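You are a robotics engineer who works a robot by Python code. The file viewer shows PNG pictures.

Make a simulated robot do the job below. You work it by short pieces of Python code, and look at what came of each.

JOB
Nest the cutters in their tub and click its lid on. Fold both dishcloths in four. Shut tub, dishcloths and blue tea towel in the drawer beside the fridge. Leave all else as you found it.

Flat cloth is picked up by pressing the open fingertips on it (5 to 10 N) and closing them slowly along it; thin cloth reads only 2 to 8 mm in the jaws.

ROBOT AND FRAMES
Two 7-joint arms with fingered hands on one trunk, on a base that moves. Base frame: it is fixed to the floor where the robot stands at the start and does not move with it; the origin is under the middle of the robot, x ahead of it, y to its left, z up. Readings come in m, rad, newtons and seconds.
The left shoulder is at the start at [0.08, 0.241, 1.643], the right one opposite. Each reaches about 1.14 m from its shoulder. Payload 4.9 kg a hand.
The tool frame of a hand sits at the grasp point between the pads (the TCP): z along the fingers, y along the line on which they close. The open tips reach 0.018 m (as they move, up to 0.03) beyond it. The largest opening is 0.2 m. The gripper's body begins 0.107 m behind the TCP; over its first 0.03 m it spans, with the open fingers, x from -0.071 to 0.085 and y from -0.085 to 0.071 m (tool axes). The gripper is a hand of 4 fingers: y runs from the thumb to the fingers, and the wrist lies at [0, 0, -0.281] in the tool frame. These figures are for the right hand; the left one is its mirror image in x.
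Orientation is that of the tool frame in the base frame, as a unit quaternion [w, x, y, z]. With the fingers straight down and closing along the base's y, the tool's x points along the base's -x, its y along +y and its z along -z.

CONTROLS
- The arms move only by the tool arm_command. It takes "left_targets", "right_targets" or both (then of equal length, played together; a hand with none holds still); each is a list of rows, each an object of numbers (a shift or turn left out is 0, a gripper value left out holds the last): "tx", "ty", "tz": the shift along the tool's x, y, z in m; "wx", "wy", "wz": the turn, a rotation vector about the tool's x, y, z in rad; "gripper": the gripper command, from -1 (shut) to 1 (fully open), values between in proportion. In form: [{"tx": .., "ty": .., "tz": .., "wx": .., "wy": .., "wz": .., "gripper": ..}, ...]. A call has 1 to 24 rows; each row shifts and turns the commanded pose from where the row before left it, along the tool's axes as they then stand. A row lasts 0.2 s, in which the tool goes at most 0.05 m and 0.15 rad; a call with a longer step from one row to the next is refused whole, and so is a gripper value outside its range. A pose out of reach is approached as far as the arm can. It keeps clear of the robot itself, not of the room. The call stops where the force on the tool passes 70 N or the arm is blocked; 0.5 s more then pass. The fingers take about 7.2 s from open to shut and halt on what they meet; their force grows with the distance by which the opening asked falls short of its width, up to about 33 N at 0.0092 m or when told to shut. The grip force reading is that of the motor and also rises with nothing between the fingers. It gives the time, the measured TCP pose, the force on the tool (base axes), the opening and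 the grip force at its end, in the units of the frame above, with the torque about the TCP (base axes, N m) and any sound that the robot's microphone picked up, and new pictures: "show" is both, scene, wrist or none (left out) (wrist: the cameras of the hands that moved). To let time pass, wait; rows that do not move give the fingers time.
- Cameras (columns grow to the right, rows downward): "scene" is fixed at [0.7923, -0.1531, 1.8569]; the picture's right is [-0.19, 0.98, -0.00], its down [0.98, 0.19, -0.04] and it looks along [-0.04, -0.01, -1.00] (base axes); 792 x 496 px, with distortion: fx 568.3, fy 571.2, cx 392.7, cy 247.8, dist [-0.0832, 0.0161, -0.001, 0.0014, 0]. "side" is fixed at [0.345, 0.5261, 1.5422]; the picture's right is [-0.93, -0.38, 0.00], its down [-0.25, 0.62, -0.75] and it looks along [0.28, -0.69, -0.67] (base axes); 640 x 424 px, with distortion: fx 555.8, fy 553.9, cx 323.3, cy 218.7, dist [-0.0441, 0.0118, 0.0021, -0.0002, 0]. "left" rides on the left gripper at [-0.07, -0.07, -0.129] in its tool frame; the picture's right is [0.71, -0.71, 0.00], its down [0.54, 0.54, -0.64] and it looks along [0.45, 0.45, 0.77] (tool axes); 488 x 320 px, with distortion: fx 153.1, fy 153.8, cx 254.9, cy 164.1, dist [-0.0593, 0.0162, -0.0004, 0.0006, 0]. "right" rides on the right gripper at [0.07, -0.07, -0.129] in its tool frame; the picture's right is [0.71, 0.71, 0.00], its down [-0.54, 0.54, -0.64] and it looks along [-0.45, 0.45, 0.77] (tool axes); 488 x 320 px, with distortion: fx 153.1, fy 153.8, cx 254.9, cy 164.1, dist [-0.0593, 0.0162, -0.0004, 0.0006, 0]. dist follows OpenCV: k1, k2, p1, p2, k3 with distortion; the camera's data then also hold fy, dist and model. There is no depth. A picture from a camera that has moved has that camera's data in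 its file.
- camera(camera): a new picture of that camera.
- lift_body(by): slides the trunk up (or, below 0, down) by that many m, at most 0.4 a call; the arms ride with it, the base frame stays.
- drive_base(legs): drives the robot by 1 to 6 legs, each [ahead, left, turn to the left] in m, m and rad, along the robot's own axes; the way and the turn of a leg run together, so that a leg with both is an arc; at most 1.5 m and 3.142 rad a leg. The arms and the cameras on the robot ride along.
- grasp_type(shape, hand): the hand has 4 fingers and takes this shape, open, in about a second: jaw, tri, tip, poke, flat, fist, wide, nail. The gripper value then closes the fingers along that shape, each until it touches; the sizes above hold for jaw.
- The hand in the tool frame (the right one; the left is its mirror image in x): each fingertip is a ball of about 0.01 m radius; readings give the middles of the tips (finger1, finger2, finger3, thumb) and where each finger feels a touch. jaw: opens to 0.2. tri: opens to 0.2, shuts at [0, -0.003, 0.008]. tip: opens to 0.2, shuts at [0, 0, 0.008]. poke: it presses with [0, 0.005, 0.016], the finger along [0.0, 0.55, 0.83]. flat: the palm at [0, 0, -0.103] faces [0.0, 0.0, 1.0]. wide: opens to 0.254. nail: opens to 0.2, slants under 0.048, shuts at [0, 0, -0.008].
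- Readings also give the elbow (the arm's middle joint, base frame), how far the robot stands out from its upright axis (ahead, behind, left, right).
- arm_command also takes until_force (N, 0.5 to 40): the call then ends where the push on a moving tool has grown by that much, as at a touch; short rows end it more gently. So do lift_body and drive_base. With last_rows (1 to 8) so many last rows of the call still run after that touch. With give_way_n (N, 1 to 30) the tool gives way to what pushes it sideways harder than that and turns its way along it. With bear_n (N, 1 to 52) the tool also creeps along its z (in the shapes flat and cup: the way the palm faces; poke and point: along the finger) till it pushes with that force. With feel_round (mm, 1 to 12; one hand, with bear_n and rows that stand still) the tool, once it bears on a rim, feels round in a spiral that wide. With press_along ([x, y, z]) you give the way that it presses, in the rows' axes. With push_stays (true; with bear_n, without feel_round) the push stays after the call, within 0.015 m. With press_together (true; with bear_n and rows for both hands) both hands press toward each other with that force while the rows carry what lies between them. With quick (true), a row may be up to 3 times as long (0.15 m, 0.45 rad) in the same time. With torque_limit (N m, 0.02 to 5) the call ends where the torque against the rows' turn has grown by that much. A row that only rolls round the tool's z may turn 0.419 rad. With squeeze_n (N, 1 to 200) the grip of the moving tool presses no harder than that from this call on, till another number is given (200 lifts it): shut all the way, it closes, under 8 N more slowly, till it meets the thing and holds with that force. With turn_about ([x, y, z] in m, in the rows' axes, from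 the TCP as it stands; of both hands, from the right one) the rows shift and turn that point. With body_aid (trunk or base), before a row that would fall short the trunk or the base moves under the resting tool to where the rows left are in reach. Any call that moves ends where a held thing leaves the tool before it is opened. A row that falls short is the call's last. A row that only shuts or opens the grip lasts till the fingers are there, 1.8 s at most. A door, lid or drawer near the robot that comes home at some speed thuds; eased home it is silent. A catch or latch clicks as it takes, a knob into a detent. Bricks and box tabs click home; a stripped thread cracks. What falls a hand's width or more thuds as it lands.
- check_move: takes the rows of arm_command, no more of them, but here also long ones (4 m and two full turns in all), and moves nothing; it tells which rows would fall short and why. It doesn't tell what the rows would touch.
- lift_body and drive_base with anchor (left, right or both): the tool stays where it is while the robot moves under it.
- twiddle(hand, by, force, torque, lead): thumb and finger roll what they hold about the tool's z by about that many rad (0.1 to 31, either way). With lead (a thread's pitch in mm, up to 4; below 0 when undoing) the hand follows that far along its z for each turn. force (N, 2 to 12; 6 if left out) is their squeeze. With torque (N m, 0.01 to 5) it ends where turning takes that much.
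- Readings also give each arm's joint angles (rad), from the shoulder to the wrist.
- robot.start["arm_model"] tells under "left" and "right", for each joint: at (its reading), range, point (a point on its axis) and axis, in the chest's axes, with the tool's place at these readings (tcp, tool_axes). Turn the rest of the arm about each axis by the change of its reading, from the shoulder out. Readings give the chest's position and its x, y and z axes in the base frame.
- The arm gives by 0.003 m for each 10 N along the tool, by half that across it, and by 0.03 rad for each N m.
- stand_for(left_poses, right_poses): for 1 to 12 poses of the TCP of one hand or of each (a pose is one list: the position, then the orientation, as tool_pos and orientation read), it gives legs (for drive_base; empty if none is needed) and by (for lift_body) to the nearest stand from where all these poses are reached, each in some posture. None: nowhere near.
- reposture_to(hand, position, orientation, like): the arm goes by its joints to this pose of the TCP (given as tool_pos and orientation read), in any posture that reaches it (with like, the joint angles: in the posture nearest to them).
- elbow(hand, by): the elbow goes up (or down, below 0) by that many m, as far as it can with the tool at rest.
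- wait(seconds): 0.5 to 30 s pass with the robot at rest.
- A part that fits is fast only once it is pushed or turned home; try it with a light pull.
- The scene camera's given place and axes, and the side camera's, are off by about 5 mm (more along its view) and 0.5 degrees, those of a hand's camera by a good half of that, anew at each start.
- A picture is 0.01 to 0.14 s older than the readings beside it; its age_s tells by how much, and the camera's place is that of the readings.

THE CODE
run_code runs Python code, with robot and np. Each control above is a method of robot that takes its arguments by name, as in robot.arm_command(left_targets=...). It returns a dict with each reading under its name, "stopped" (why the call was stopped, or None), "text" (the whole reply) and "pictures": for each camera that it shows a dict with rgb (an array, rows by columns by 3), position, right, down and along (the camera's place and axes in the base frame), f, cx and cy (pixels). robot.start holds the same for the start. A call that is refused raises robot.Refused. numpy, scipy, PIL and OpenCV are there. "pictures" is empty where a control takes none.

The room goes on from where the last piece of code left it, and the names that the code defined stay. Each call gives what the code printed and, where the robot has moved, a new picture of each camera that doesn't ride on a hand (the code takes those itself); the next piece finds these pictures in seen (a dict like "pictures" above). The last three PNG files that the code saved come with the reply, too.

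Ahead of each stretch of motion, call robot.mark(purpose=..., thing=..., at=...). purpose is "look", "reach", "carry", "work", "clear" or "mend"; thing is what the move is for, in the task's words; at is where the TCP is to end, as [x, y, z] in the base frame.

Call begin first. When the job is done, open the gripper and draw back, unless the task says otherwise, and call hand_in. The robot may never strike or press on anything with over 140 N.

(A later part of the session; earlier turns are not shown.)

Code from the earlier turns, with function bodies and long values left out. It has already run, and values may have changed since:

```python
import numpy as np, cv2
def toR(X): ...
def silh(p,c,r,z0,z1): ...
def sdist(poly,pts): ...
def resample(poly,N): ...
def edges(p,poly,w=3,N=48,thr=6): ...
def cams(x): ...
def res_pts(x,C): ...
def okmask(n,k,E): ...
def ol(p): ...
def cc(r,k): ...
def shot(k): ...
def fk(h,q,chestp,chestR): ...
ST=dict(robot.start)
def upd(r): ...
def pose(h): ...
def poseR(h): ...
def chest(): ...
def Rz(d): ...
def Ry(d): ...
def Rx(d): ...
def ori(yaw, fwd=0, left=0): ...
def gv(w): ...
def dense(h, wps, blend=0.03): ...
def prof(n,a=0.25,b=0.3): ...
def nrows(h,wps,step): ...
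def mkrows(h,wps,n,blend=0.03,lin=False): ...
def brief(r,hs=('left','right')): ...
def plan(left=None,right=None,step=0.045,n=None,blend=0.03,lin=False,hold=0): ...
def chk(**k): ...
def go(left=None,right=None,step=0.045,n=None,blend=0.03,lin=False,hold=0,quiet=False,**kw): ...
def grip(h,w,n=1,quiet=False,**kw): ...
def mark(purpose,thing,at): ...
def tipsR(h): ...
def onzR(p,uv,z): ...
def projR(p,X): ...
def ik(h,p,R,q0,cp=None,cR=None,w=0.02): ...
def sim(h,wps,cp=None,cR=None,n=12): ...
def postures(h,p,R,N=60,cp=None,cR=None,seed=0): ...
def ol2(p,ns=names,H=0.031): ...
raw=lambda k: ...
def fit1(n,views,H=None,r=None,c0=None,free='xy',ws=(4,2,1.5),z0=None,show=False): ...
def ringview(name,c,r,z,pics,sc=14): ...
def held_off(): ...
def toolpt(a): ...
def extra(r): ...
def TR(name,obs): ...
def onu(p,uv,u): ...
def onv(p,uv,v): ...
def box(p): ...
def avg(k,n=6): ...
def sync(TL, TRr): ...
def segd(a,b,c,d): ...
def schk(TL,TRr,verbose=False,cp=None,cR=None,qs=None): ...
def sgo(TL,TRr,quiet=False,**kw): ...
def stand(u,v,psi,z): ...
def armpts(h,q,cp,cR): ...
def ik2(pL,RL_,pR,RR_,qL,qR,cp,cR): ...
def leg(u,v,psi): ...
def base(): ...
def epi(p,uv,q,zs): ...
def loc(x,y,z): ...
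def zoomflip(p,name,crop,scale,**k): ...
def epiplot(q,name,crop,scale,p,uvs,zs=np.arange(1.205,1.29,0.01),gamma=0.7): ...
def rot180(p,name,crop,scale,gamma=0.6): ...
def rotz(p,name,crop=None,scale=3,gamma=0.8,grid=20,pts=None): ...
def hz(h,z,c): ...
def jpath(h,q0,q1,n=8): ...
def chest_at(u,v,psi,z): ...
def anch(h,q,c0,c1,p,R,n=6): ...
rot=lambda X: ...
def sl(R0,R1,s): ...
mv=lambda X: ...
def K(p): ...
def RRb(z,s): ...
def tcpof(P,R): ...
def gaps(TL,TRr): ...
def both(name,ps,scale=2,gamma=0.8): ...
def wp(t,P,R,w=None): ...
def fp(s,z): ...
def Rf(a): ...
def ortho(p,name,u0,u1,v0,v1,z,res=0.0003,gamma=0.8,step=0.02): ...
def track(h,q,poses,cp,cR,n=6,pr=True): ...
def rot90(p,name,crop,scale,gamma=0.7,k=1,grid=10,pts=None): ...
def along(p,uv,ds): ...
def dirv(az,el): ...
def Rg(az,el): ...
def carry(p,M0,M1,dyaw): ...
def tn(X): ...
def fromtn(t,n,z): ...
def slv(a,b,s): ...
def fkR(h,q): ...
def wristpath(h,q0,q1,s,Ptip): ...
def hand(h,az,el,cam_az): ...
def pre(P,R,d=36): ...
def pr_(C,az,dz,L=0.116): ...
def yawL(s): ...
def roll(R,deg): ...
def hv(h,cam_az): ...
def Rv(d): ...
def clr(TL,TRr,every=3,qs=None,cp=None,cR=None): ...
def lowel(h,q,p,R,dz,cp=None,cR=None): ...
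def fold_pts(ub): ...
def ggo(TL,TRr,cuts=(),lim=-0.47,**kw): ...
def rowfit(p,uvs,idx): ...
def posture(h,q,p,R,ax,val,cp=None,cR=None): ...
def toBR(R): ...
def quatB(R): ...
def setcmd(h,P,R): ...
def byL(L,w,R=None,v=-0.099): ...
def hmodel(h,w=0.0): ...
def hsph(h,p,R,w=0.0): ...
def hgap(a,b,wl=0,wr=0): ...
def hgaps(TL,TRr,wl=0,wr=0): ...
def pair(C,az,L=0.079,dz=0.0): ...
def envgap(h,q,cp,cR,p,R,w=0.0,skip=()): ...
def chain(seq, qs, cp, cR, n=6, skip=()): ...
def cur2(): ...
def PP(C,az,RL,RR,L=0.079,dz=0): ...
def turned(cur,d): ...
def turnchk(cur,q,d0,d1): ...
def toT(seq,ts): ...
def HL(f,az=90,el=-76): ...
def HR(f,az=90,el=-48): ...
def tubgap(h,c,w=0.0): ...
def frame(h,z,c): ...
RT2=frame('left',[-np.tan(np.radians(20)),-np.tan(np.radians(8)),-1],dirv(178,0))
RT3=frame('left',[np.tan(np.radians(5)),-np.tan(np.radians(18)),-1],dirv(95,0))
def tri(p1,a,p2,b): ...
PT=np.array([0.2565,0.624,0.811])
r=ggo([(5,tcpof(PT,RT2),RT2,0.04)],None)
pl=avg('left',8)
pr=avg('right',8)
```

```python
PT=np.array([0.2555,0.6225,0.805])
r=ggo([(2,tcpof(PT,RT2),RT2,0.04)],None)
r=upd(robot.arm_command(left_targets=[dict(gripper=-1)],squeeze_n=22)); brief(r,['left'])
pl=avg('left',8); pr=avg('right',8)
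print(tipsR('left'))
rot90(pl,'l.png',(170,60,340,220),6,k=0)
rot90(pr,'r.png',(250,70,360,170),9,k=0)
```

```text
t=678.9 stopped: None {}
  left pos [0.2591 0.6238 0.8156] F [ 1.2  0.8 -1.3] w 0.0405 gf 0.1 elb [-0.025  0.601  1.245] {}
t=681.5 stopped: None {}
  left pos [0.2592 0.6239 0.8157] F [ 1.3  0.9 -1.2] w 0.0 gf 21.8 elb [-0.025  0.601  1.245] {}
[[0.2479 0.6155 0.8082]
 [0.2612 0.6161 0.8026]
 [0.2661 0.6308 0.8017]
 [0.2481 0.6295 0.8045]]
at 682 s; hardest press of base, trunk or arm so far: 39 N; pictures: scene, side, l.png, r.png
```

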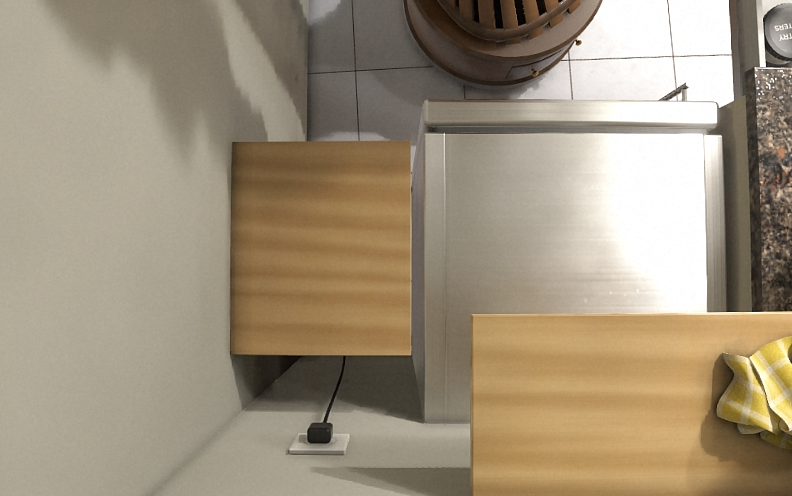

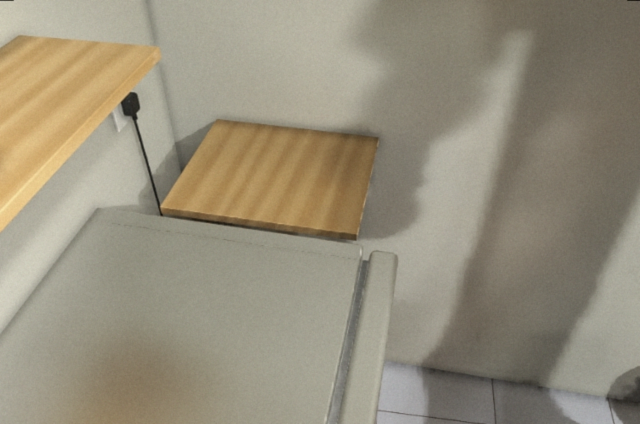

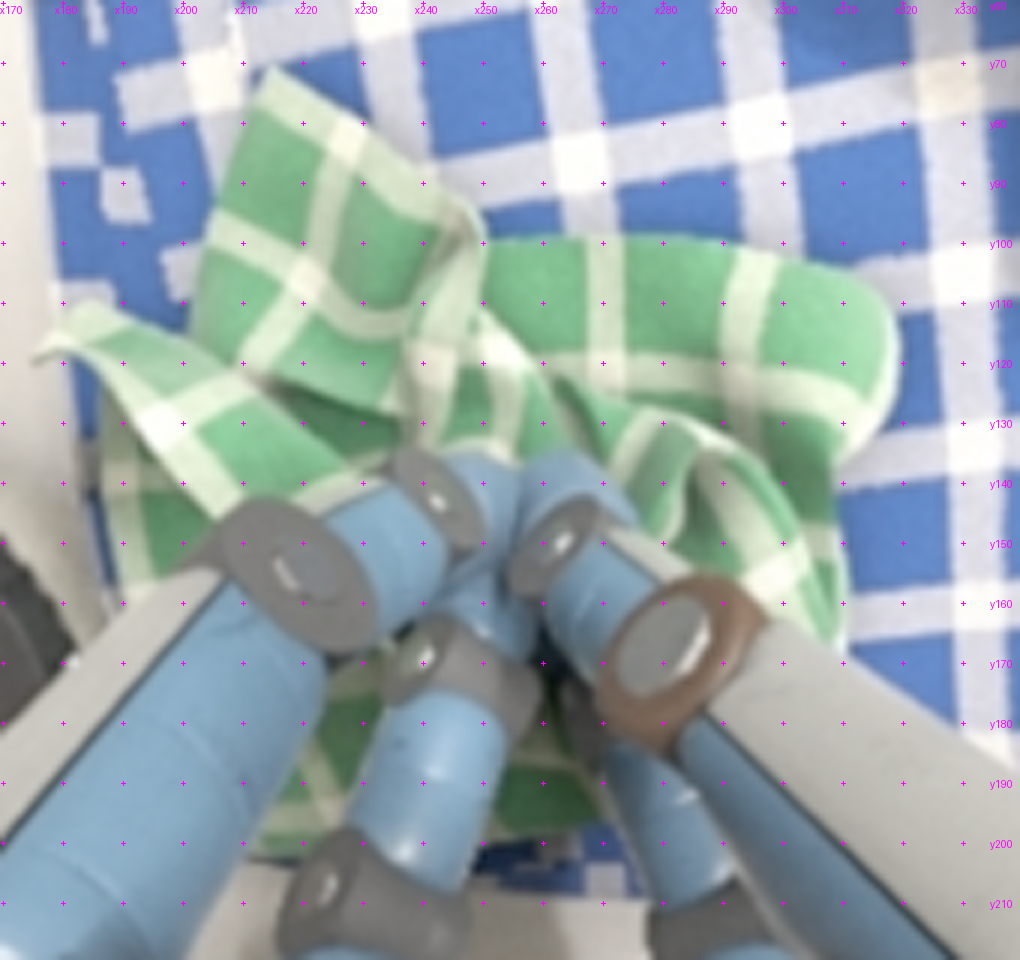

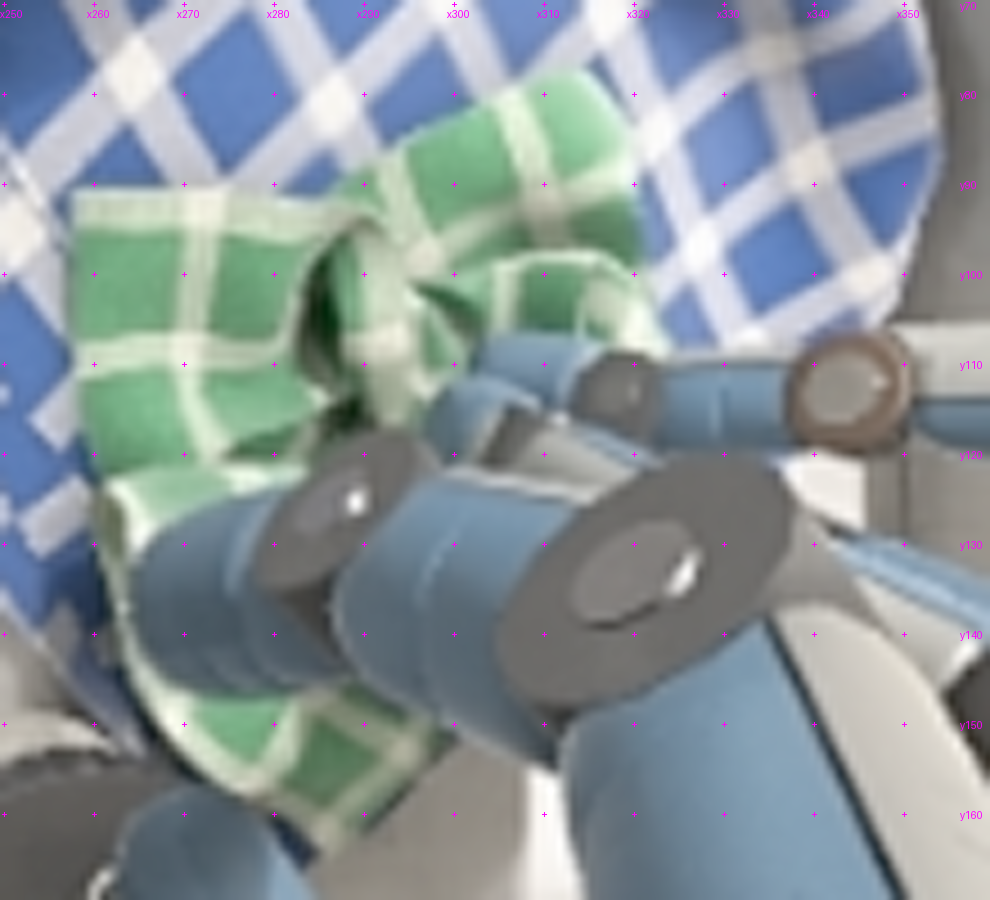

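```python
TL=[wp(3,(0.249,0.630,0.828),sl(RT2,RT3,0.1)),wp(8,(0.232,0.652,0.840),sl(RT2,RT3,0.5))]
schk(TL,None)
mark('mend','green dishcloth',TL[-1][1])
r=ggo(TL,None)
pl=avg('left',8); pr=avg('right',8)
rot90(pl,'l.png',(170,60,340,220),6,k=0)
rot90(pr,'r.png',(240,55,360,170),8,k=0)
```

```text
left 8 max step 0.011 0.168
['every row is in reach']
Traceback (most recent call last):
  File "code322", line 5, in <module>
    r=ggo(TL,None)
  File "code260", line 5, in ggo
    r=upd(robot.arm_command(**{h+'_targets':v[0][k:min(k+24,j)] for h,v in o.items()},**kw))
          ~~~~~~~~~~~~~~~~~^^^^^^^^^^^^^^^^^^^^^^^^^^^^^^^^^^^^^^^^^^^^^^^^^^^^^^^^^^^^^^^^
Refused: row 5 steps farther than a row can; nothing moved
at 682 s; hardest press of base, trunk or arm so far: 39 N; pictures: scene, side
```

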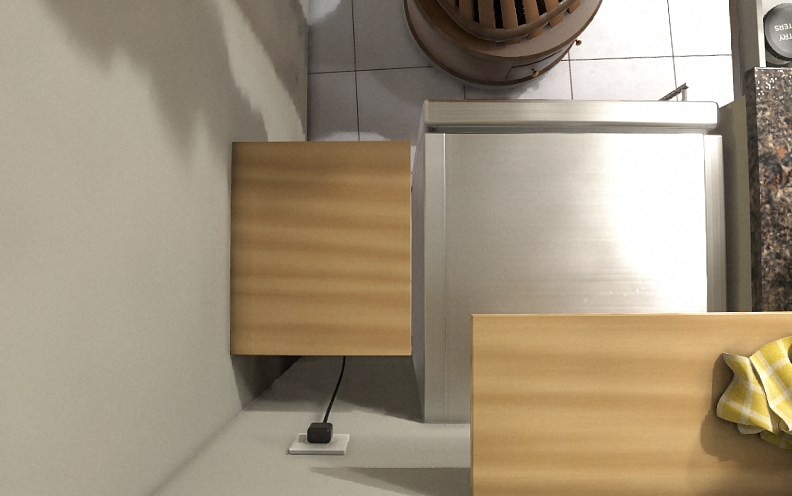

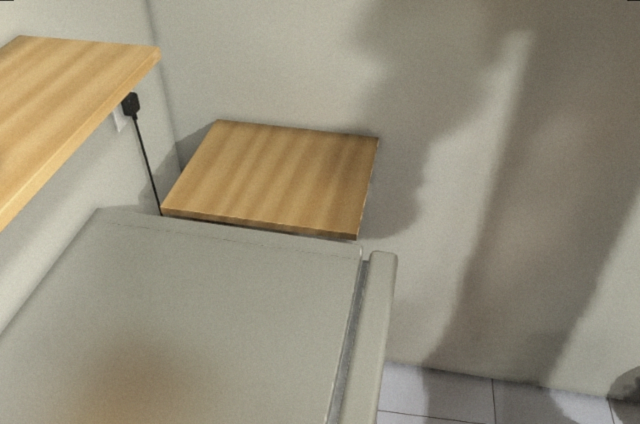

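```python
TL=[wp(3,(0.249,0.630,0.828),sl(RT2,RT3,0.12)),wp(9,(0.232,0.652,0.840),sl(RT2,RT3,0.5))]
r=ggo(TL,None)
pl=avg('left',8); pr=avg('right',8)
rot90(pl,'l.png',(170,60,340,220),6,k=0)
rot90(pr,'r.png',(240,55,360,170),8,k=0)
```

```text
t=683.6 stopped: None {}
  left pos [0.233  0.6537 0.8513] F [ 0.6 -0.  -0.5] w 0.0 gf 22.3 elb [-0.133  0.651  1.261] {}
at 684 s; hardest press of base, trunk or arm so far: 39 N; pictures: scene, side, l.png, r.png
```

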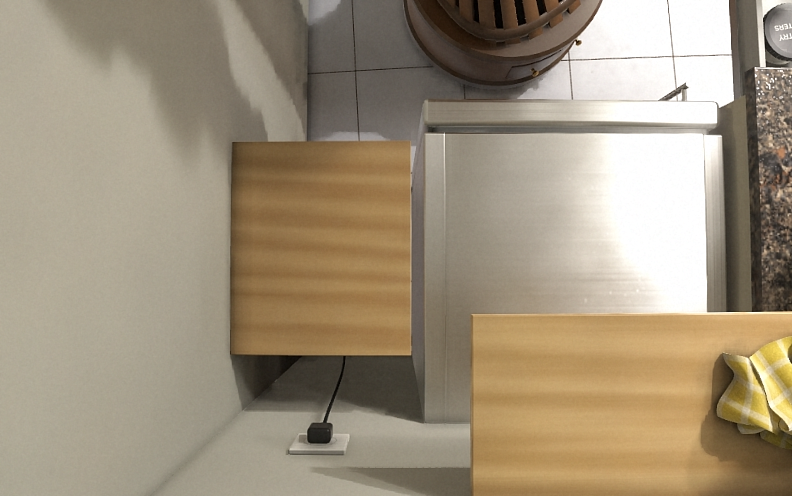

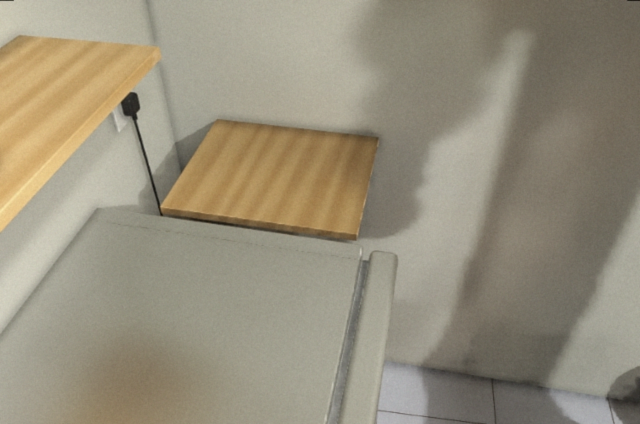

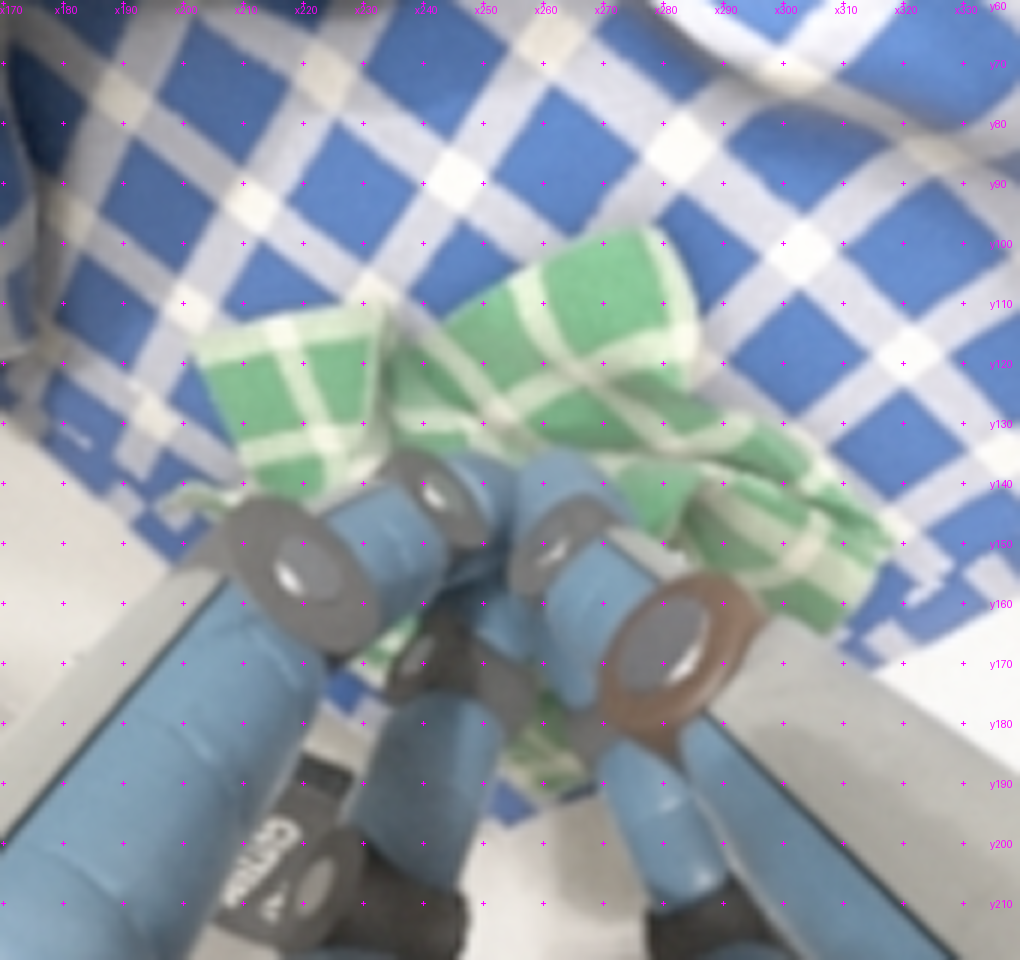

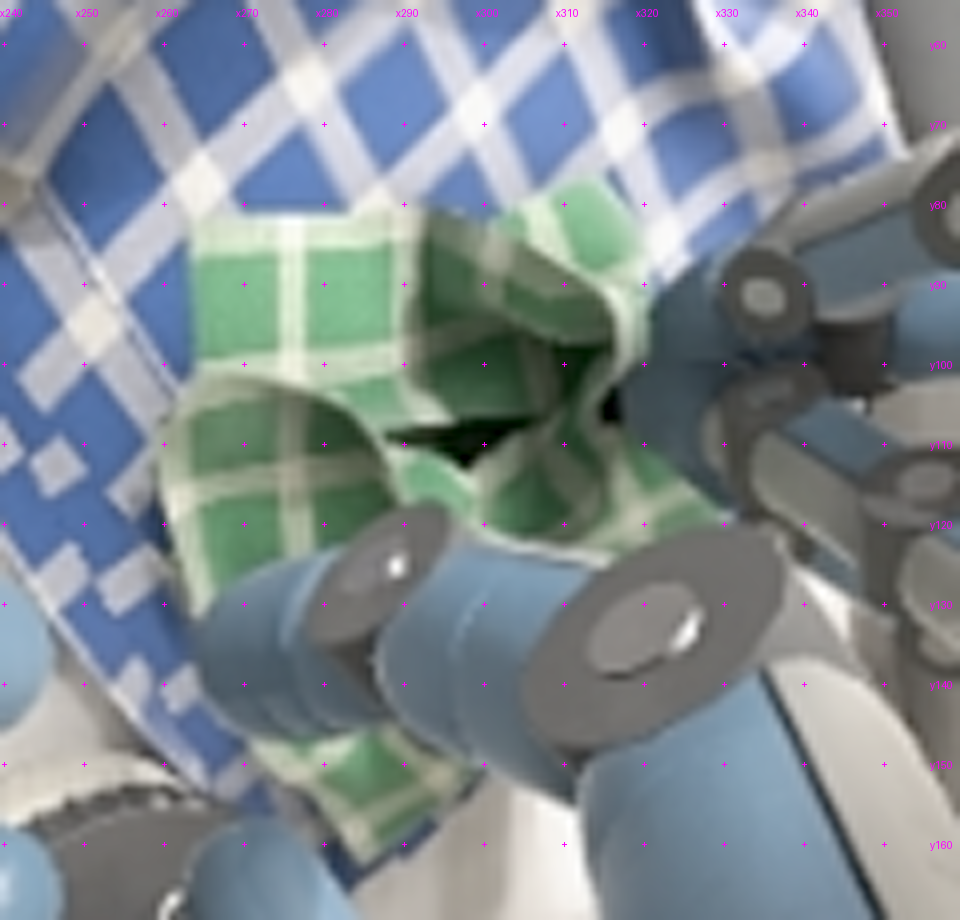

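```python
for n,a,b in (('D',(201,117),(263.5,81)),('k9c1',(223,132),(276,100)),('k8c0',(233,110),(292,80.5)),('A',(196,144),(262,103)),('botcrease',(279,97.5),(314,77)),('far open crease',(255,193),(285,161))):
    print(n,tri(pl,a,pr,b))
for uv in ((308,165),(318,150),(279,97.5)):
    print(uv,np.round(onzR(pl,uv,0.785),4))
print([np.round(projR(pr,t),1) for t in tipsR('left')])
rot90(pr,'r.png',(255,70,340,140),12,k=0,gamma=0.5)
```

```text
D (array([0.1612, 0.5887, 0.7766]), 0.0048)
k9c1 (array([0.2007, 0.5953, 0.7778]), 0.0013)
k8c0 (array([0.1883, 0.6372, 0.7827]), 0.0017)
A (array([0.1811, 0.56  , 0.7984]), 0.0043)
botcrease (array([0.2161, 0.6918, 0.7756]), 0.0049)
far open crease (array([0.3219, 0.549 , 0.7929]), 0.0022)
(308, 165) [0.3261 0.6627 0.785 ]
(318, 150) [0.31   0.6892 0.785 ]
(279, 97.5) [0.2165 0.6933 0.785 ]
[array([326.9,  95.4]), array([324.3, 104.4]), array([328.6, 107.4]), array([330.1,  97.1])]
at 684 s; hardest press of base, trunk or arm so far: 39 N; pictures: r.png
```

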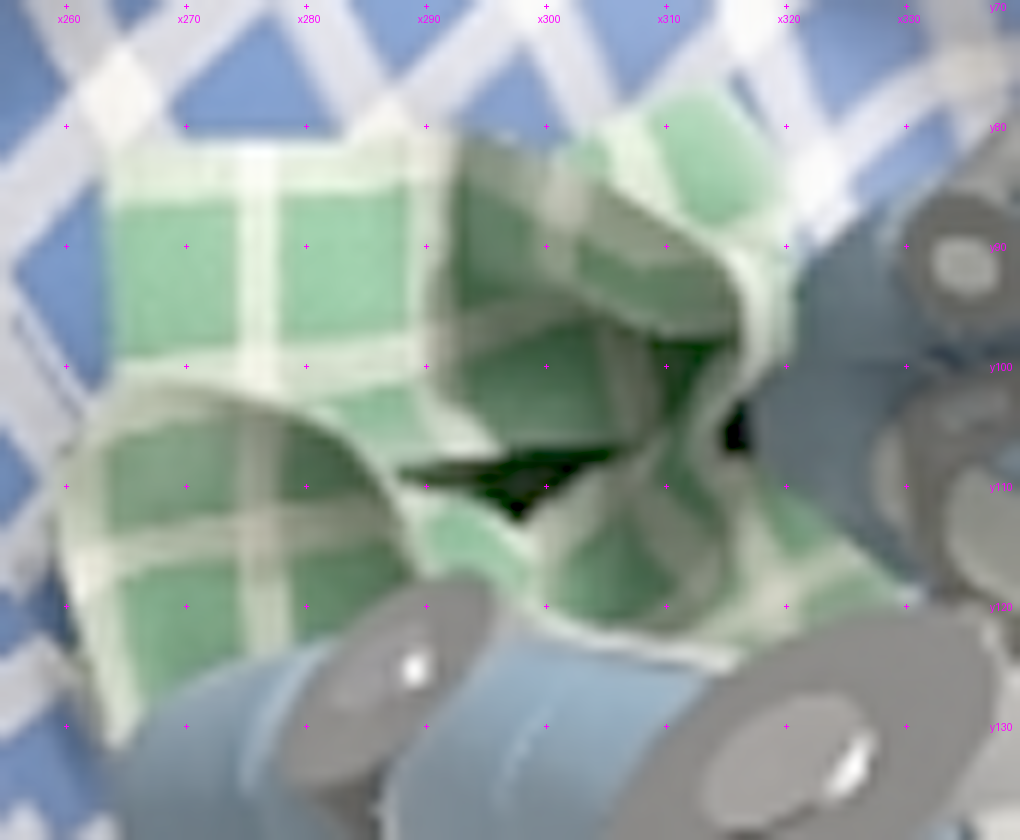

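```python
Rm=poseR('left')[1]
RT3=frame('left',[np.tan(np.radians(5)),-np.tan(np.radians(13)),-1],dirv(92,0))
TL=[wp(5,(0.217,0.678,0.832),sl(Rm,RT3,0.65)),wp(9,(0.211,0.691,0.813),RT3)]
schk(TL,None)
q=clr(TL,None,3)
print(envgap('left',q['left'],*chest(),TL[-1][1],RT3,0.03))
mark('mend','green dishcloth',TL[-1][1])
r=ggo(TL,None)
pl=avg('left',8); pr=avg('right',8)
rot90(pl,'l.png',(170,70,340,230),6,k=0)
rot90(pr,'r.png',(240,55,360,170),8,k=0)
```

```text
left 9 max step 0.008 0.137
['every row is in reach']
3  l [ 0.9  1.1 -1.8  1.4  1.3 -1.3 -1.9] e0.00 el [-0.16  0.66  1.26] wr [0.23 0.71 1.12] cam 0.53 |
6  l [ 1.   1.1 -1.8  1.3  1.3 -1.2 -2.3] e0.00 el [-0.18  0.66  1.26] wr [0.2  0.74 1.11] cam 0.57 |
9  l [ 1.   1.  -1.8  1.3  1.4 -1.2 -2.6] e0.00 el [-0.19  0.66  1.25] wr [0.19 0.76 1.1 ] cam 0.60 |
((0.009, 'dside2'), array([-0.1865,  0.6557,  1.2482]))
t=686.0 stopped: None {}
  left pos [0.2106 0.6934 0.8236] F [-0.4  0.9  0.1] w 0.0 gf 22.2 elb [-0.189  0.652  1.25 ] {}
at 686 s; hardest press of base, trunk or arm so far: 39 N; pictures: scene, side, l.png, r.png
```

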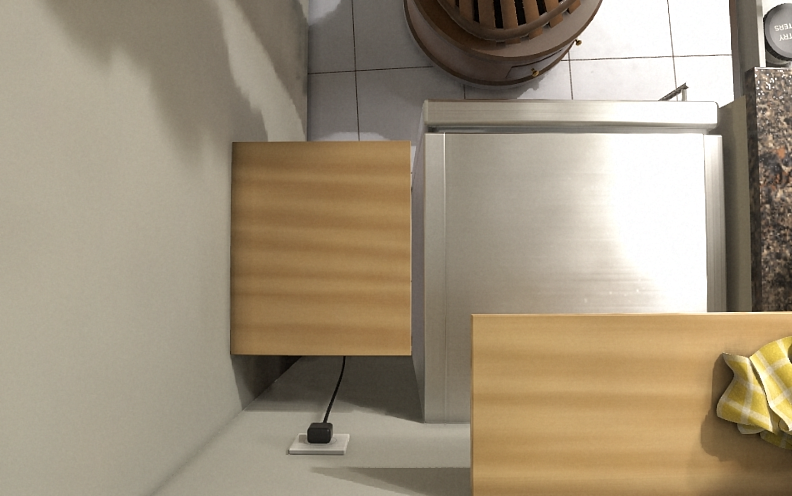

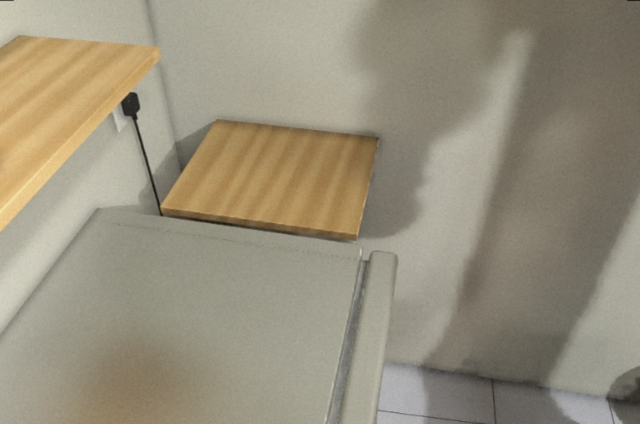

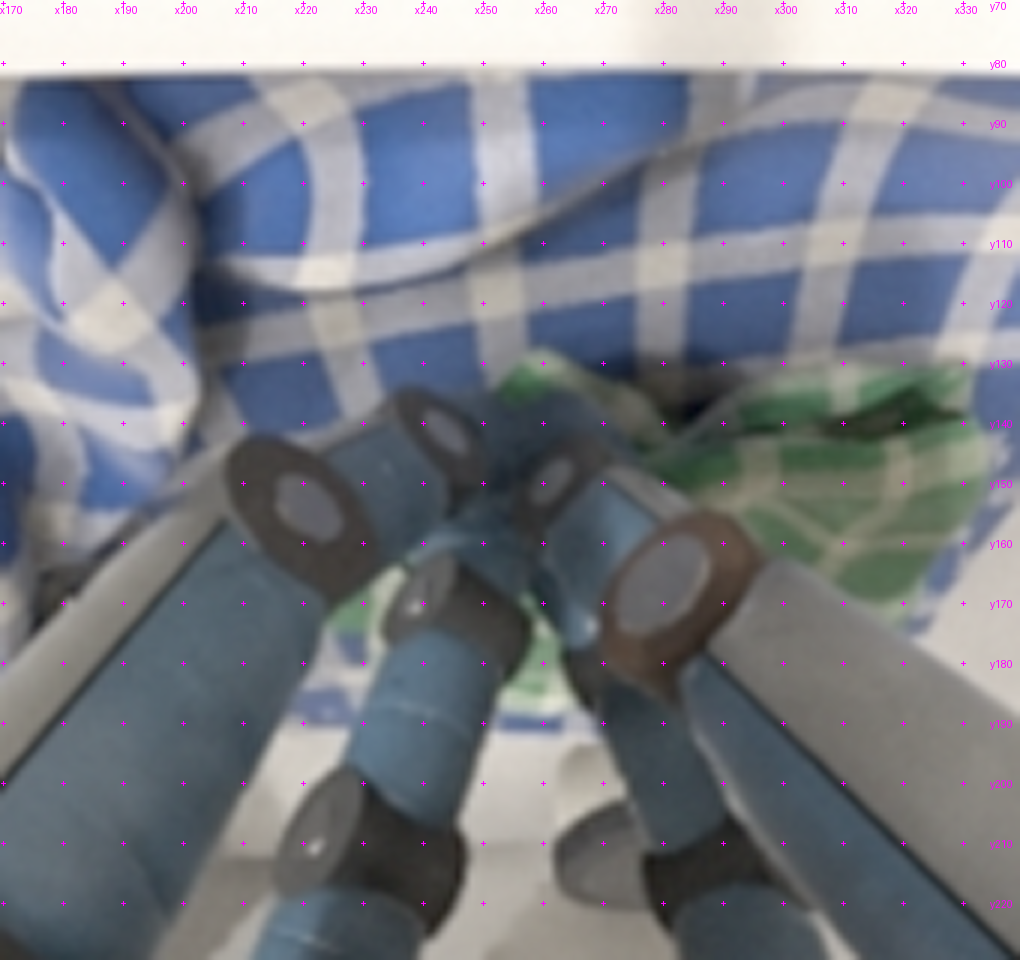

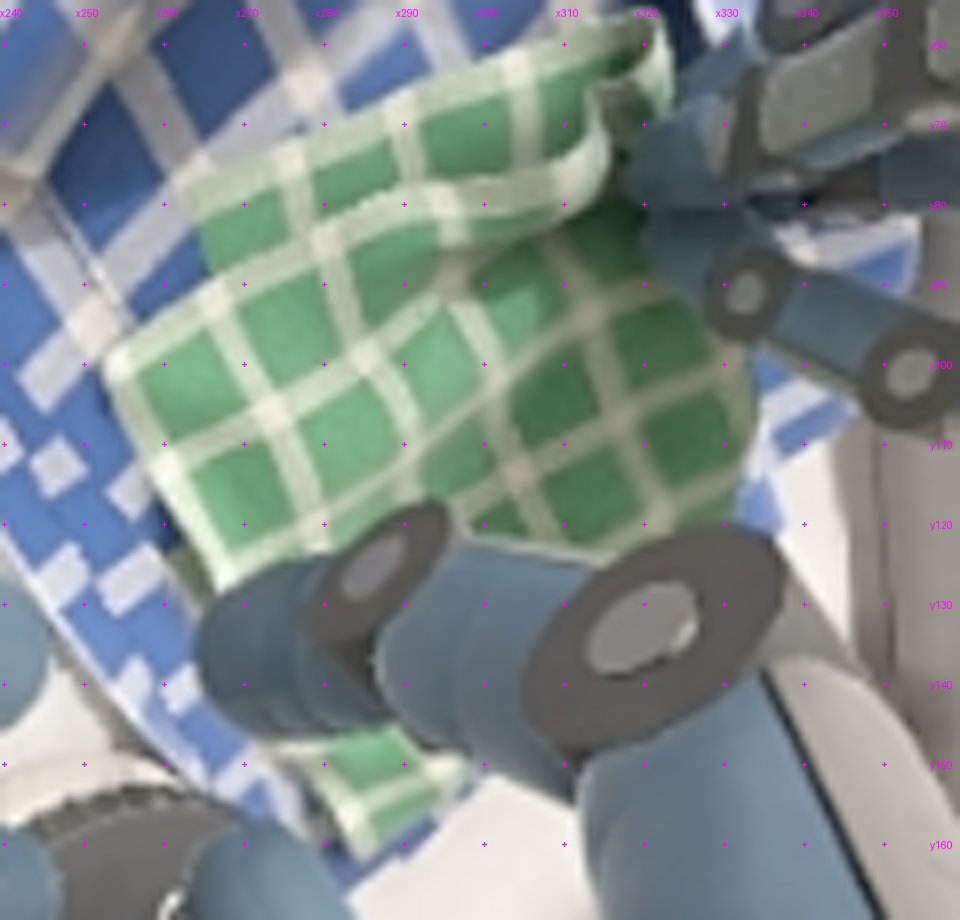

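```python
for n,uv,z in (('A',(252.5,100),0.781),('D',(262,76.5),0.776),('k9c0',(276,74),0.776),('k8c0',(290,67),0.776),('k7c0',(304,62),0.778),('k1c0',(266,91),0.782),('k2c0',(280,84),0.785),('k0c1',(260,113),0.783),('k0c2',(267,126),0.785),('far',(285,161),0.793),('k3c2',(314,93.5),0.80),('k3c3',(316,106),0.79),('k3c4',(322,119),0.795)):
    print(n,np.round(onzR(pr,uv,z),4))
rot90(pl,'l.png',(130,110,360,240),5,k=0,gamma=0.5)
```

```text
A [0.1712 0.5544 0.781 ]
D [0.1515 0.5905 0.776 ]
k9c0 [0.1626 0.6162 0.776 ]
k8c0 [0.168 0.647 0.776]
k7c0 [0.1758 0.6766 0.778 ]
k1c0 [0.1731 0.5831 0.782 ]
k2c0 [0.1777 0.6111 0.785 ]
k0c1 [0.1976 0.5543 0.783 ]
k0c2 [0.2264 0.5535 0.785 ]
far [0.3202 0.5488 0.793 ]
k3c2 [0.2279 0.6616 0.8   ]
k3c3 [0.2611 0.6667 0.79  ]
k3c4 [0.2952 0.6691 0.795 ]
at 686 s; hardest press of base, trunk or arm so far: 39 N; pictures: l.png
```

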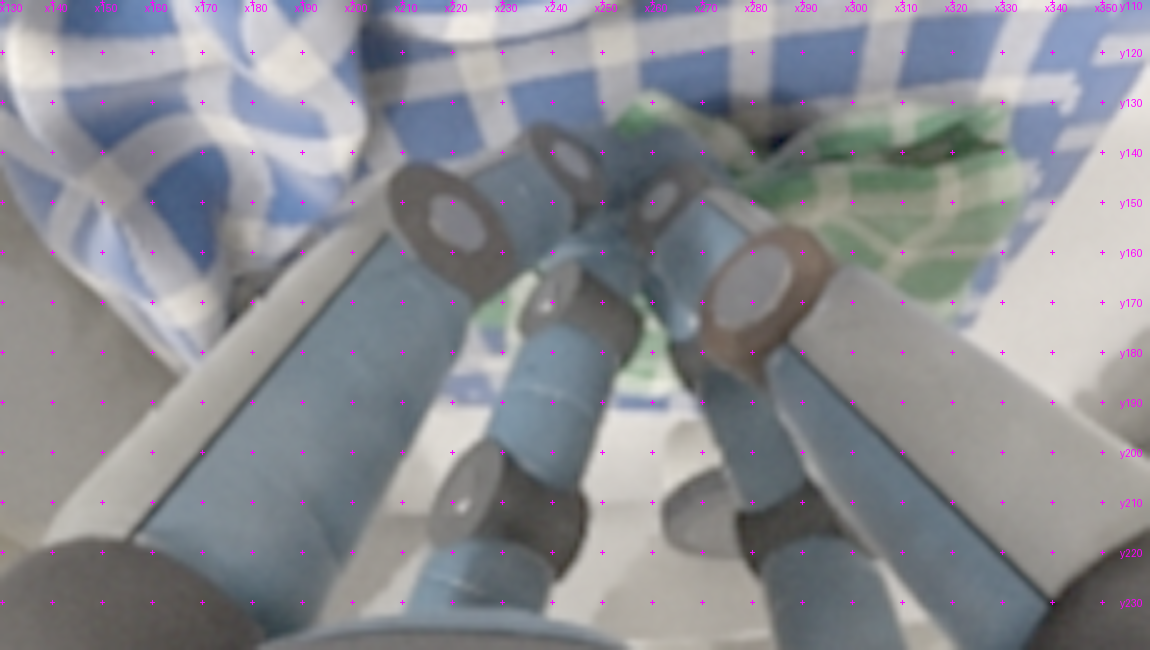

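```python
AMl=robot.start['arm_model']
print({h:[j['range'] for j in (AMl[h]['joints'] if 'joints' in AMl[h] else [])] for h in AMl} if isinstance(AMl['left'],dict) else AMl['left'])
cp,cR=chest()
q0=np.array(ST['left_joint angles']); print(q0, ST['right_joint angles'], toR(cp))
for az,el in ((-90,-50),(-90,-60),(-75,-50),(-75,-45),(-60,-45),(-60,-35)):
    R_=frame('left',dirv(az,el),dirv(az-90,0))
    for P_ in ((0.27,0.66,1.02),(0.22,0.66,1.10),(0.15,0.68,1.07),(0.32,0.68,0.93)):
        q=q0.copy()
        p0,R0=poseR('left')
        for s in np.linspace(0.1,1,10):
            q,e,el_=ik('left',p0+(tcpof(P_,R_)-p0)*s,sl(R0,R_,s),q)
        print(az,el,P_,q.round(2),round(e,3),el_.round(2),envgap('left',q,cp,cR,tcpof(P_,R_),R_)[0])
```

```text
{'left': [], 'right': []}
[ 0.993  1.044 -1.796  1.302  1.347 -1.204 -2.583] [-1.246, 0.105, 0.51, 1.855, -0.023, -1.454, 1.073] [-0.1367  0.0312  1.4825]
-90 -50 (0.27, 0.66, 1.02) [ 0.77  1.2  -1.53  1.03  1.88 -1.67 -1.14] 0.0 [-0.1   0.68  1.32] (0.143, 'counter')
-90 -50 (0.22, 0.66, 1.1) [ 0.93  1.28 -1.53  1.28  1.95 -1.71 -1.02] 0.0 [-0.17  0.7   1.35] (0.237, 'mixer')
-90 -50 (0.15, 0.68, 1.07) [ 1.07  1.25 -1.59  1.35  1.92 -1.71 -1.09] 0.0 [-0.23  0.7   1.34] (0.203, 'dfront')
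-90 -50 (0.32, 0.68, 0.93) [ 0.32  1.17 -1.44  0.2   1.86 -1.69 -1.58] 0.015 [0.06 0.58 1.31] (0.041, 'counter')
-90 -60 (0.27, 0.66, 1.02) [ 0.82  1.21 -1.54  1.22  1.73 -1.59 -1.01] 0.0 [-0.12  0.68  1.33] (0.147, 'counter')
-90 -60 (0.22, 0.66, 1.1) [ 0.97  1.3  -1.53  1.44  1.81 -1.65 -0.91] 0.0 [-0.18  0.7   1.36] (0.237, 'mixer')
-90 -60 (0.15, 0.68, 1.07) [ 1.11  1.27 -1.58  1.51  1.78 -1.65 -0.98] 0.0 [-0.24  0.7   1.35] (0.204, 'dfront')
-90 -60 (0.32, 0.68, 0.93) [ 0.58  1.15 -1.52  0.78  1.71 -1.53 -1.25] 0.0 [-0.03  0.64  1.3 ] (0.048, 'counter')
-75 -50 (0.27, 0.66, 1.02) [ 0.9   1.16 -1.52  1.2   1.86 -1.52 -0.89] 0.0 [-0.16  0.68  1.3 ] (0.148, 'counter')
-75 -50 (0.22, 0.66, 1.1) [ 1.05  1.24 -1.52  1.42  1.93 -1.57 -0.78] 0.0 [-0.22  0.7   1.34] (0.241, 'counter')
-75 -50 (0.15, 0.68, 1.07) [ 1.19  1.21 -1.57  1.47  1.91 -1.59 -0.86] 0.0 [-0.28  0.69  1.32] (0.201, 'dfront')
-75 -50 (0.32, 0.68, 0.93) [ 0.64  1.1  -1.47  0.74  1.85 -1.5  -1.14] 0.0 [-0.06  0.64  1.28] (0.053, 'counter')
-75 -45 (0.27, 0.66, 1.02) [ 0.89  1.14 -1.51  1.12  1.93 -1.55 -0.95] 0.0 [-0.15  0.68  1.3 ] (0.147, 'counter')
-75 -45 (0.22, 0.66, 1.1) [ 1.04  1.23 -1.52  1.35  2.   -1.59 -0.84] 0.0 [-0.21  0.7   1.33] (0.24, 'counter')
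-75 -45 (0.15, 0.68, 1.07) [ 1.18  1.2  -1.57  1.39  1.98 -1.61 -0.92] 0.0 [-0.27  0.69  1.32] (0.199, 'dfront')
-75 -45 (0.32, 0.68, 0.93) [ 0.57  1.1  -1.43  0.56  1.92 -1.57 -1.25] 0.0 [-0.03  0.63  1.28] (0.05, 'counter')
-60 -45 (0.27, 0.66, 1.02) [ 1.04  1.09 -1.53  1.32  1.88 -1.38 -0.7 ] 0.0 [-0.21  0.67  1.28] (0.15, 'counter')
-60 -45 (0.22, 0.66, 1.1) [ 1.18  1.18 -1.53  1.52  1.94 -1.42 -0.6 ] 0.0 [-0.27  0.69  1.31] (0.242, 'counter')
-60 -45 (0.15, 0.68, 1.07) [ 1.31  1.16 -1.58  1.54  1.93 -1.46 -0.69] 0.0 [-0.32  0.67  1.3 ] (0.197, 'dfront')
-60 -45 (0.32, 0.68, 0.93) [ 0.81  1.03 -1.47  0.93  1.88 -1.36 -0.92] 0.0 [-0.12  0.65  1.25] (0.058, 'counter')
-60 -35 (0.27, 0.66, 1.02) [ 1.02  1.05 -1.5   1.19  2.02 -1.42 -0.84] 0.0 [-0.2   0.66  1.26] (0.149, 'counter')
-60 -35 (0.22, 0.66, 1.1) [ 1.18  1.14 -1.52  1.42  2.09 -1.44 -0.72] 0.0 [-0.27  0.68  1.29] (0.238, 'dfront')
-60 -35 (0.15, 0.68, 1.07) [ 1.3   1.11 -1.57  1.42  2.08 -1.5  -0.82] 0.0 [-0.32  0.66  1.28] (0.186, 'dfront')
-60 -35 (0.32, 0.68, 0.93) [ 0.73  1.   -1.39  0.7   2.02 -1.46 -1.1 ] 0.0 [-0.09  0.64  1.25] (0.059, 'counter')
at 686 s; hardest press of base, trunk or arm so far: 39 N; pictures: none, as the robot has not moved
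```

```python
RLh=frame('left',dirv(-78,-52),dirv(-172,0))
Rc=poseR('left')[1]; Rr0=poseR('right')[1]
RV=frame('right',dirv(50,-22),np.array([0,0,1.]))
TL=[wp(4,(0.238,0.686,0.858),sl(Rc,RLh,0.2)),wp(10,(0.275,0.672,0.94),sl(Rc,RLh,0.65)),wp(16,(0.265,0.662,1.02),RLh)]
TRr=[(8,(0.15,0.495,0.94),sl(Rr0,RV,0.5)),(16,(0.14,0.515,0.955),RV,0.07)]
schk(TL,TRr); print(hgaps(TL,TRr,0,0.07)); q=clr(TL,TRr,2)
print(envgap('right',q['right'],cp,cR,np.array(TRr[-1][1]),RV,0.07))
```

```text
left 16 max step 0.018 0.144
right 16 max step 0.007 0.145
min hand gap 0.257
["right hand would fall short: row 14, 15 (row 14: the arm would meet the robot's body; short by 0.003 m and 0.087 rad; another posture of the arm reaches the last pose; with body_aid the robot looks for a place from which the rows are in reach)"]
[0.112, 0.112, 0.113, 0.113, 0.116, 0.122, 0.129, 0.139, 0.147, 0.144, 0.143, 0.142, 0.142, 0.145, 0.146, 0.145]
2  l [ 0.9  1.1 -1.8  1.3  1.4 -1.3 -2.5] e0.00 el [-0.17  0.66  1.25] wr [0.2  0.76 1.11] cam 0.58 | r [-1.3  0.1  0.5  1.9 -0.  -1.4  1.2] e0.00 el [ 0.06 -0.05  1.04] wr [0.15 0.34 1.15] |
4  l [ 0.9  1.1 -1.7  1.2  1.5 -1.3 -2.3] e0.00 el [-0.15  0.66  1.27] wr [0.23 0.77 1.14] cam 0.56 | r [-1.3  0.   0.5  1.9 -0.  -1.3  1.4] e0.00 el [ 0.07 -0.08  1.04] wr [0.13 0.32 1.14] |
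6  l [ 0.8  1.1 -1.7  1.1  1.5 -1.4 -2.1] e0.00 el [-0.13  0.66  1.28] wr [0.25 0.79 1.16] cam 0.55 | r [-1.3 -0.1  0.4  2.  -0.1 -1.1  1.8] e0.00 el [ 0.08 -0.11  1.03] wr [0.11 0.3  1.13] |
8  l [ 0.8  1.1 -1.6  1.1  1.6 -1.5 -1.8] e0.00 el [-0.11  0.66  1.28] wr [0.26 0.81 1.17] cam 0.54 | r [-1.3 -0.1  0.4  2.  -0.3 -1.   2.2] e0.00 el [ 0.08 -0.12  1.03] wr [0.08 0.29 1.11] |
10  l [ 0.8  1.1 -1.6  1.1  1.7 -1.5 -1.6] e0.00 el [-0.11  0.66  1.29] wr [0.27 0.82 1.19] cam 0.53 | r [-1.3 -0.1  0.3  1.9 -0.5 -0.9  2.5] e0.00 el [ 0.08 -0.13  1.03] wr [0.05 0.28 1.1 ] |
12  l [ 0.8  1.1 -1.5  1.1  1.7 -1.5 -1.3] e0.00 el [-0.12  0.67  1.3 ] wr [0.26 0.83 1.22] cam 0.53 | r [-1.3 -0.1  0.2  1.9 -0.7 -0.9  3. ] e0.00 el [ 0.07 -0.12  1.03] wr [0.01 0.29 1.08] |
14  l [ 0.9  1.2 -1.5  1.2  1.8 -1.5 -1.1] e0.00 el [-0.14  0.68  1.3 ] wr [0.24 0.83 1.24] cam 0.53 | r [ 0.5 -0.4 -1.3  1.8 -1.  -0.6  3. ] e0.00 el [-0.11 -0.1   1.07] wr [-0.02  0.31  1.06] |
16  l [ 0.9  1.2 -1.5  1.2  1.8 -1.5 -1. ] e0.00 el [-0.15  0.68  1.31] wr [0.23 0.84 1.25] cam 0.53 | r [ 0.7 -0.6 -1.2  1.8 -1.2 -0.4  3. ] e0.00 el [-0.19 -0.06  1.11] wr [-0.03  0.32  1.06] |
((0.039, 'dfront'), array([-0.1871, -0.0635,  1.1141]))
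at 686 s; hardest press of base, trunk or arm so far: 39 N; pictures: scene, side
```

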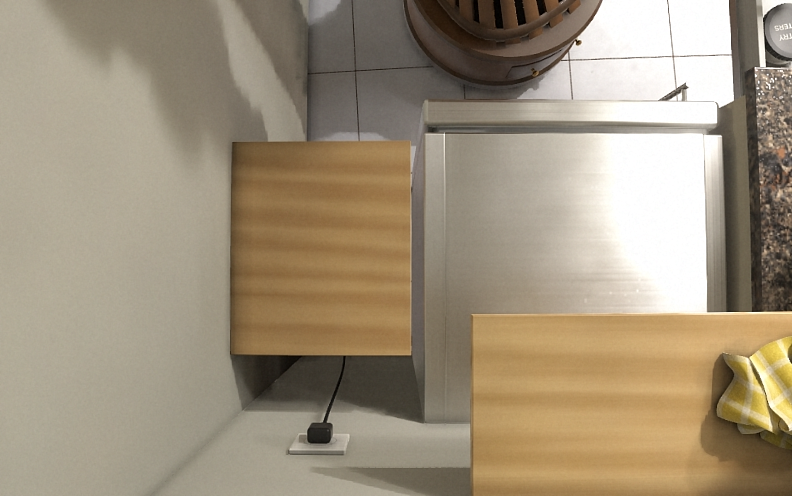

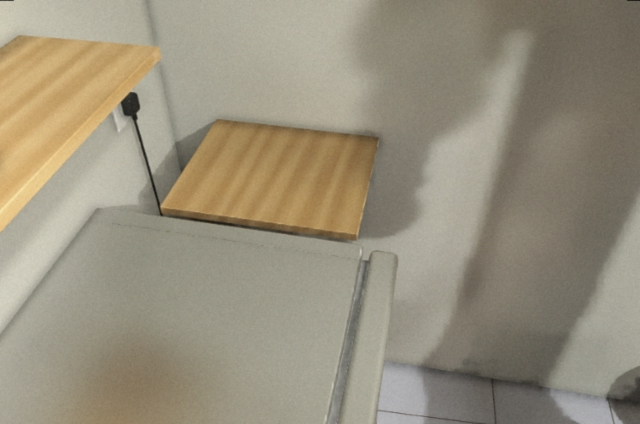

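```python
RV=frame('right',dirv(55,-30),dirv(145,15))
TRr=[(4,None,None),(16,(0.165,0.515,0.935),RV,0.07)]
schk(TL,TRr); print(hgaps(TL,TRr,0,0.07)); q=clr(TL,TRr,4)
print(envgap('right',q['right'],cp,cR,np.array(TRr[-1][1]),RV,0.07))
```

```text
left 16 max step 0.018 0.144
right 16 max step 0.005 0.083
min hand gap 0.254
['every row is in reach']
[0.113, 0.113, 0.113, 0.113, 0.116, 0.122, 0.13, 0.14, 0.138, 0.134, 0.131, 0.13, 0.129, 0.13, 0.131, 0.132]
4  l [ 0.9  1.1 -1.7  1.2  1.5 -1.3 -2.3] e0.00 el [-0.15  0.66  1.27] wr [0.23 0.77 1.14] cam 0.56 | r [-1.2  0.1  0.5  1.9 -0.  -1.4  1.1] e0.00 el [ 0.06 -0.04  1.04] wr [0.15 0.35 1.15] |
8  l [ 0.8  1.1 -1.6  1.1  1.6 -1.5 -1.8] e0.00 el [-0.11  0.66  1.28] wr [0.26 0.81 1.17] cam 0.54 | r [-1.3  0.   0.5  1.9 -0.1 -1.3  1.2] e0.00 el [ 0.06 -0.06  1.04] wr [0.12 0.34 1.14] |
12  l [ 0.8  1.1 -1.5  1.1  1.7 -1.5 -1.3] e0.00 el [-0.12  0.67  1.3 ] wr [0.26 0.83 1.22] cam 0.53 | r [-1.4 -0.   0.4  1.9 -0.5 -1.1  1.6] e0.00 el [ 0.07 -0.09  1.04] wr [0.06 0.32 1.1 ] |
16  l [ 0.9  1.2 -1.5  1.2  1.8 -1.5 -1. ] e0.00 el [-0.15  0.68  1.31] wr [0.23 0.84 1.25] cam 0.53 | r [-1.4 -0.   0.4  1.8 -0.7 -1.   1.9] e0.00 el [ 0.07 -0.1   1.04] wr [0.03 0.32 1.08] |
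((0.048, 'dfront'), array([ 0.0664, -0.0951,  1.0352]))
at 686 s; hardest press of base, trunk or arm so far: 39 N; pictures: scene, side
```

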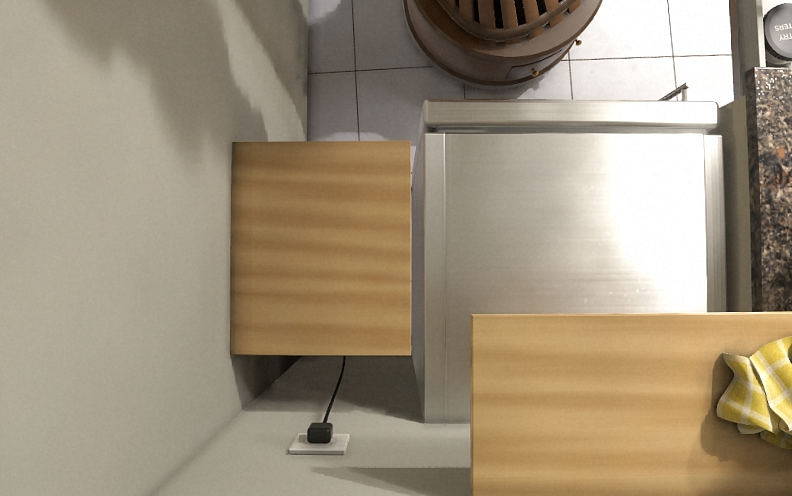

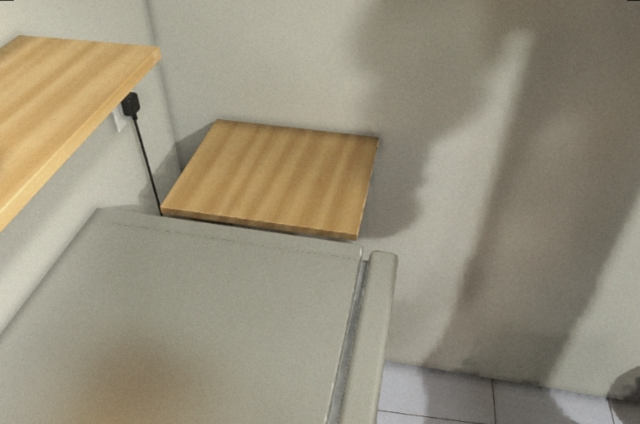

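```python
mark('mend','green dishcloth',TL[-1][1])
r=ggo(TL,TRr)
pl=avg('left',8); pr=avg('right',8)
rot90(pl,'l.png',(130,50,380,260),4,k=0)
rot90(pr,'r.png',(170,20,420,240),4,k=1)
```

```text
t=689.7 stopped: None {}
  left pos [0.2641 0.6682 1.0288] F [-1.2 -0.2 -0.1] w 0.0 gf 22.2 elb [-0.154  0.678  1.307] {}
  right pos [0.1652 0.5154 0.9348] F [-0.8 -1.  -0.1] w 0.0707 gf 0.0 elb [ 0.068 -0.097  1.034] {}
at 691 s; hardest press of base, trunk or arm so far: 39 N; pictures: scene, side, l.png, r.png
```

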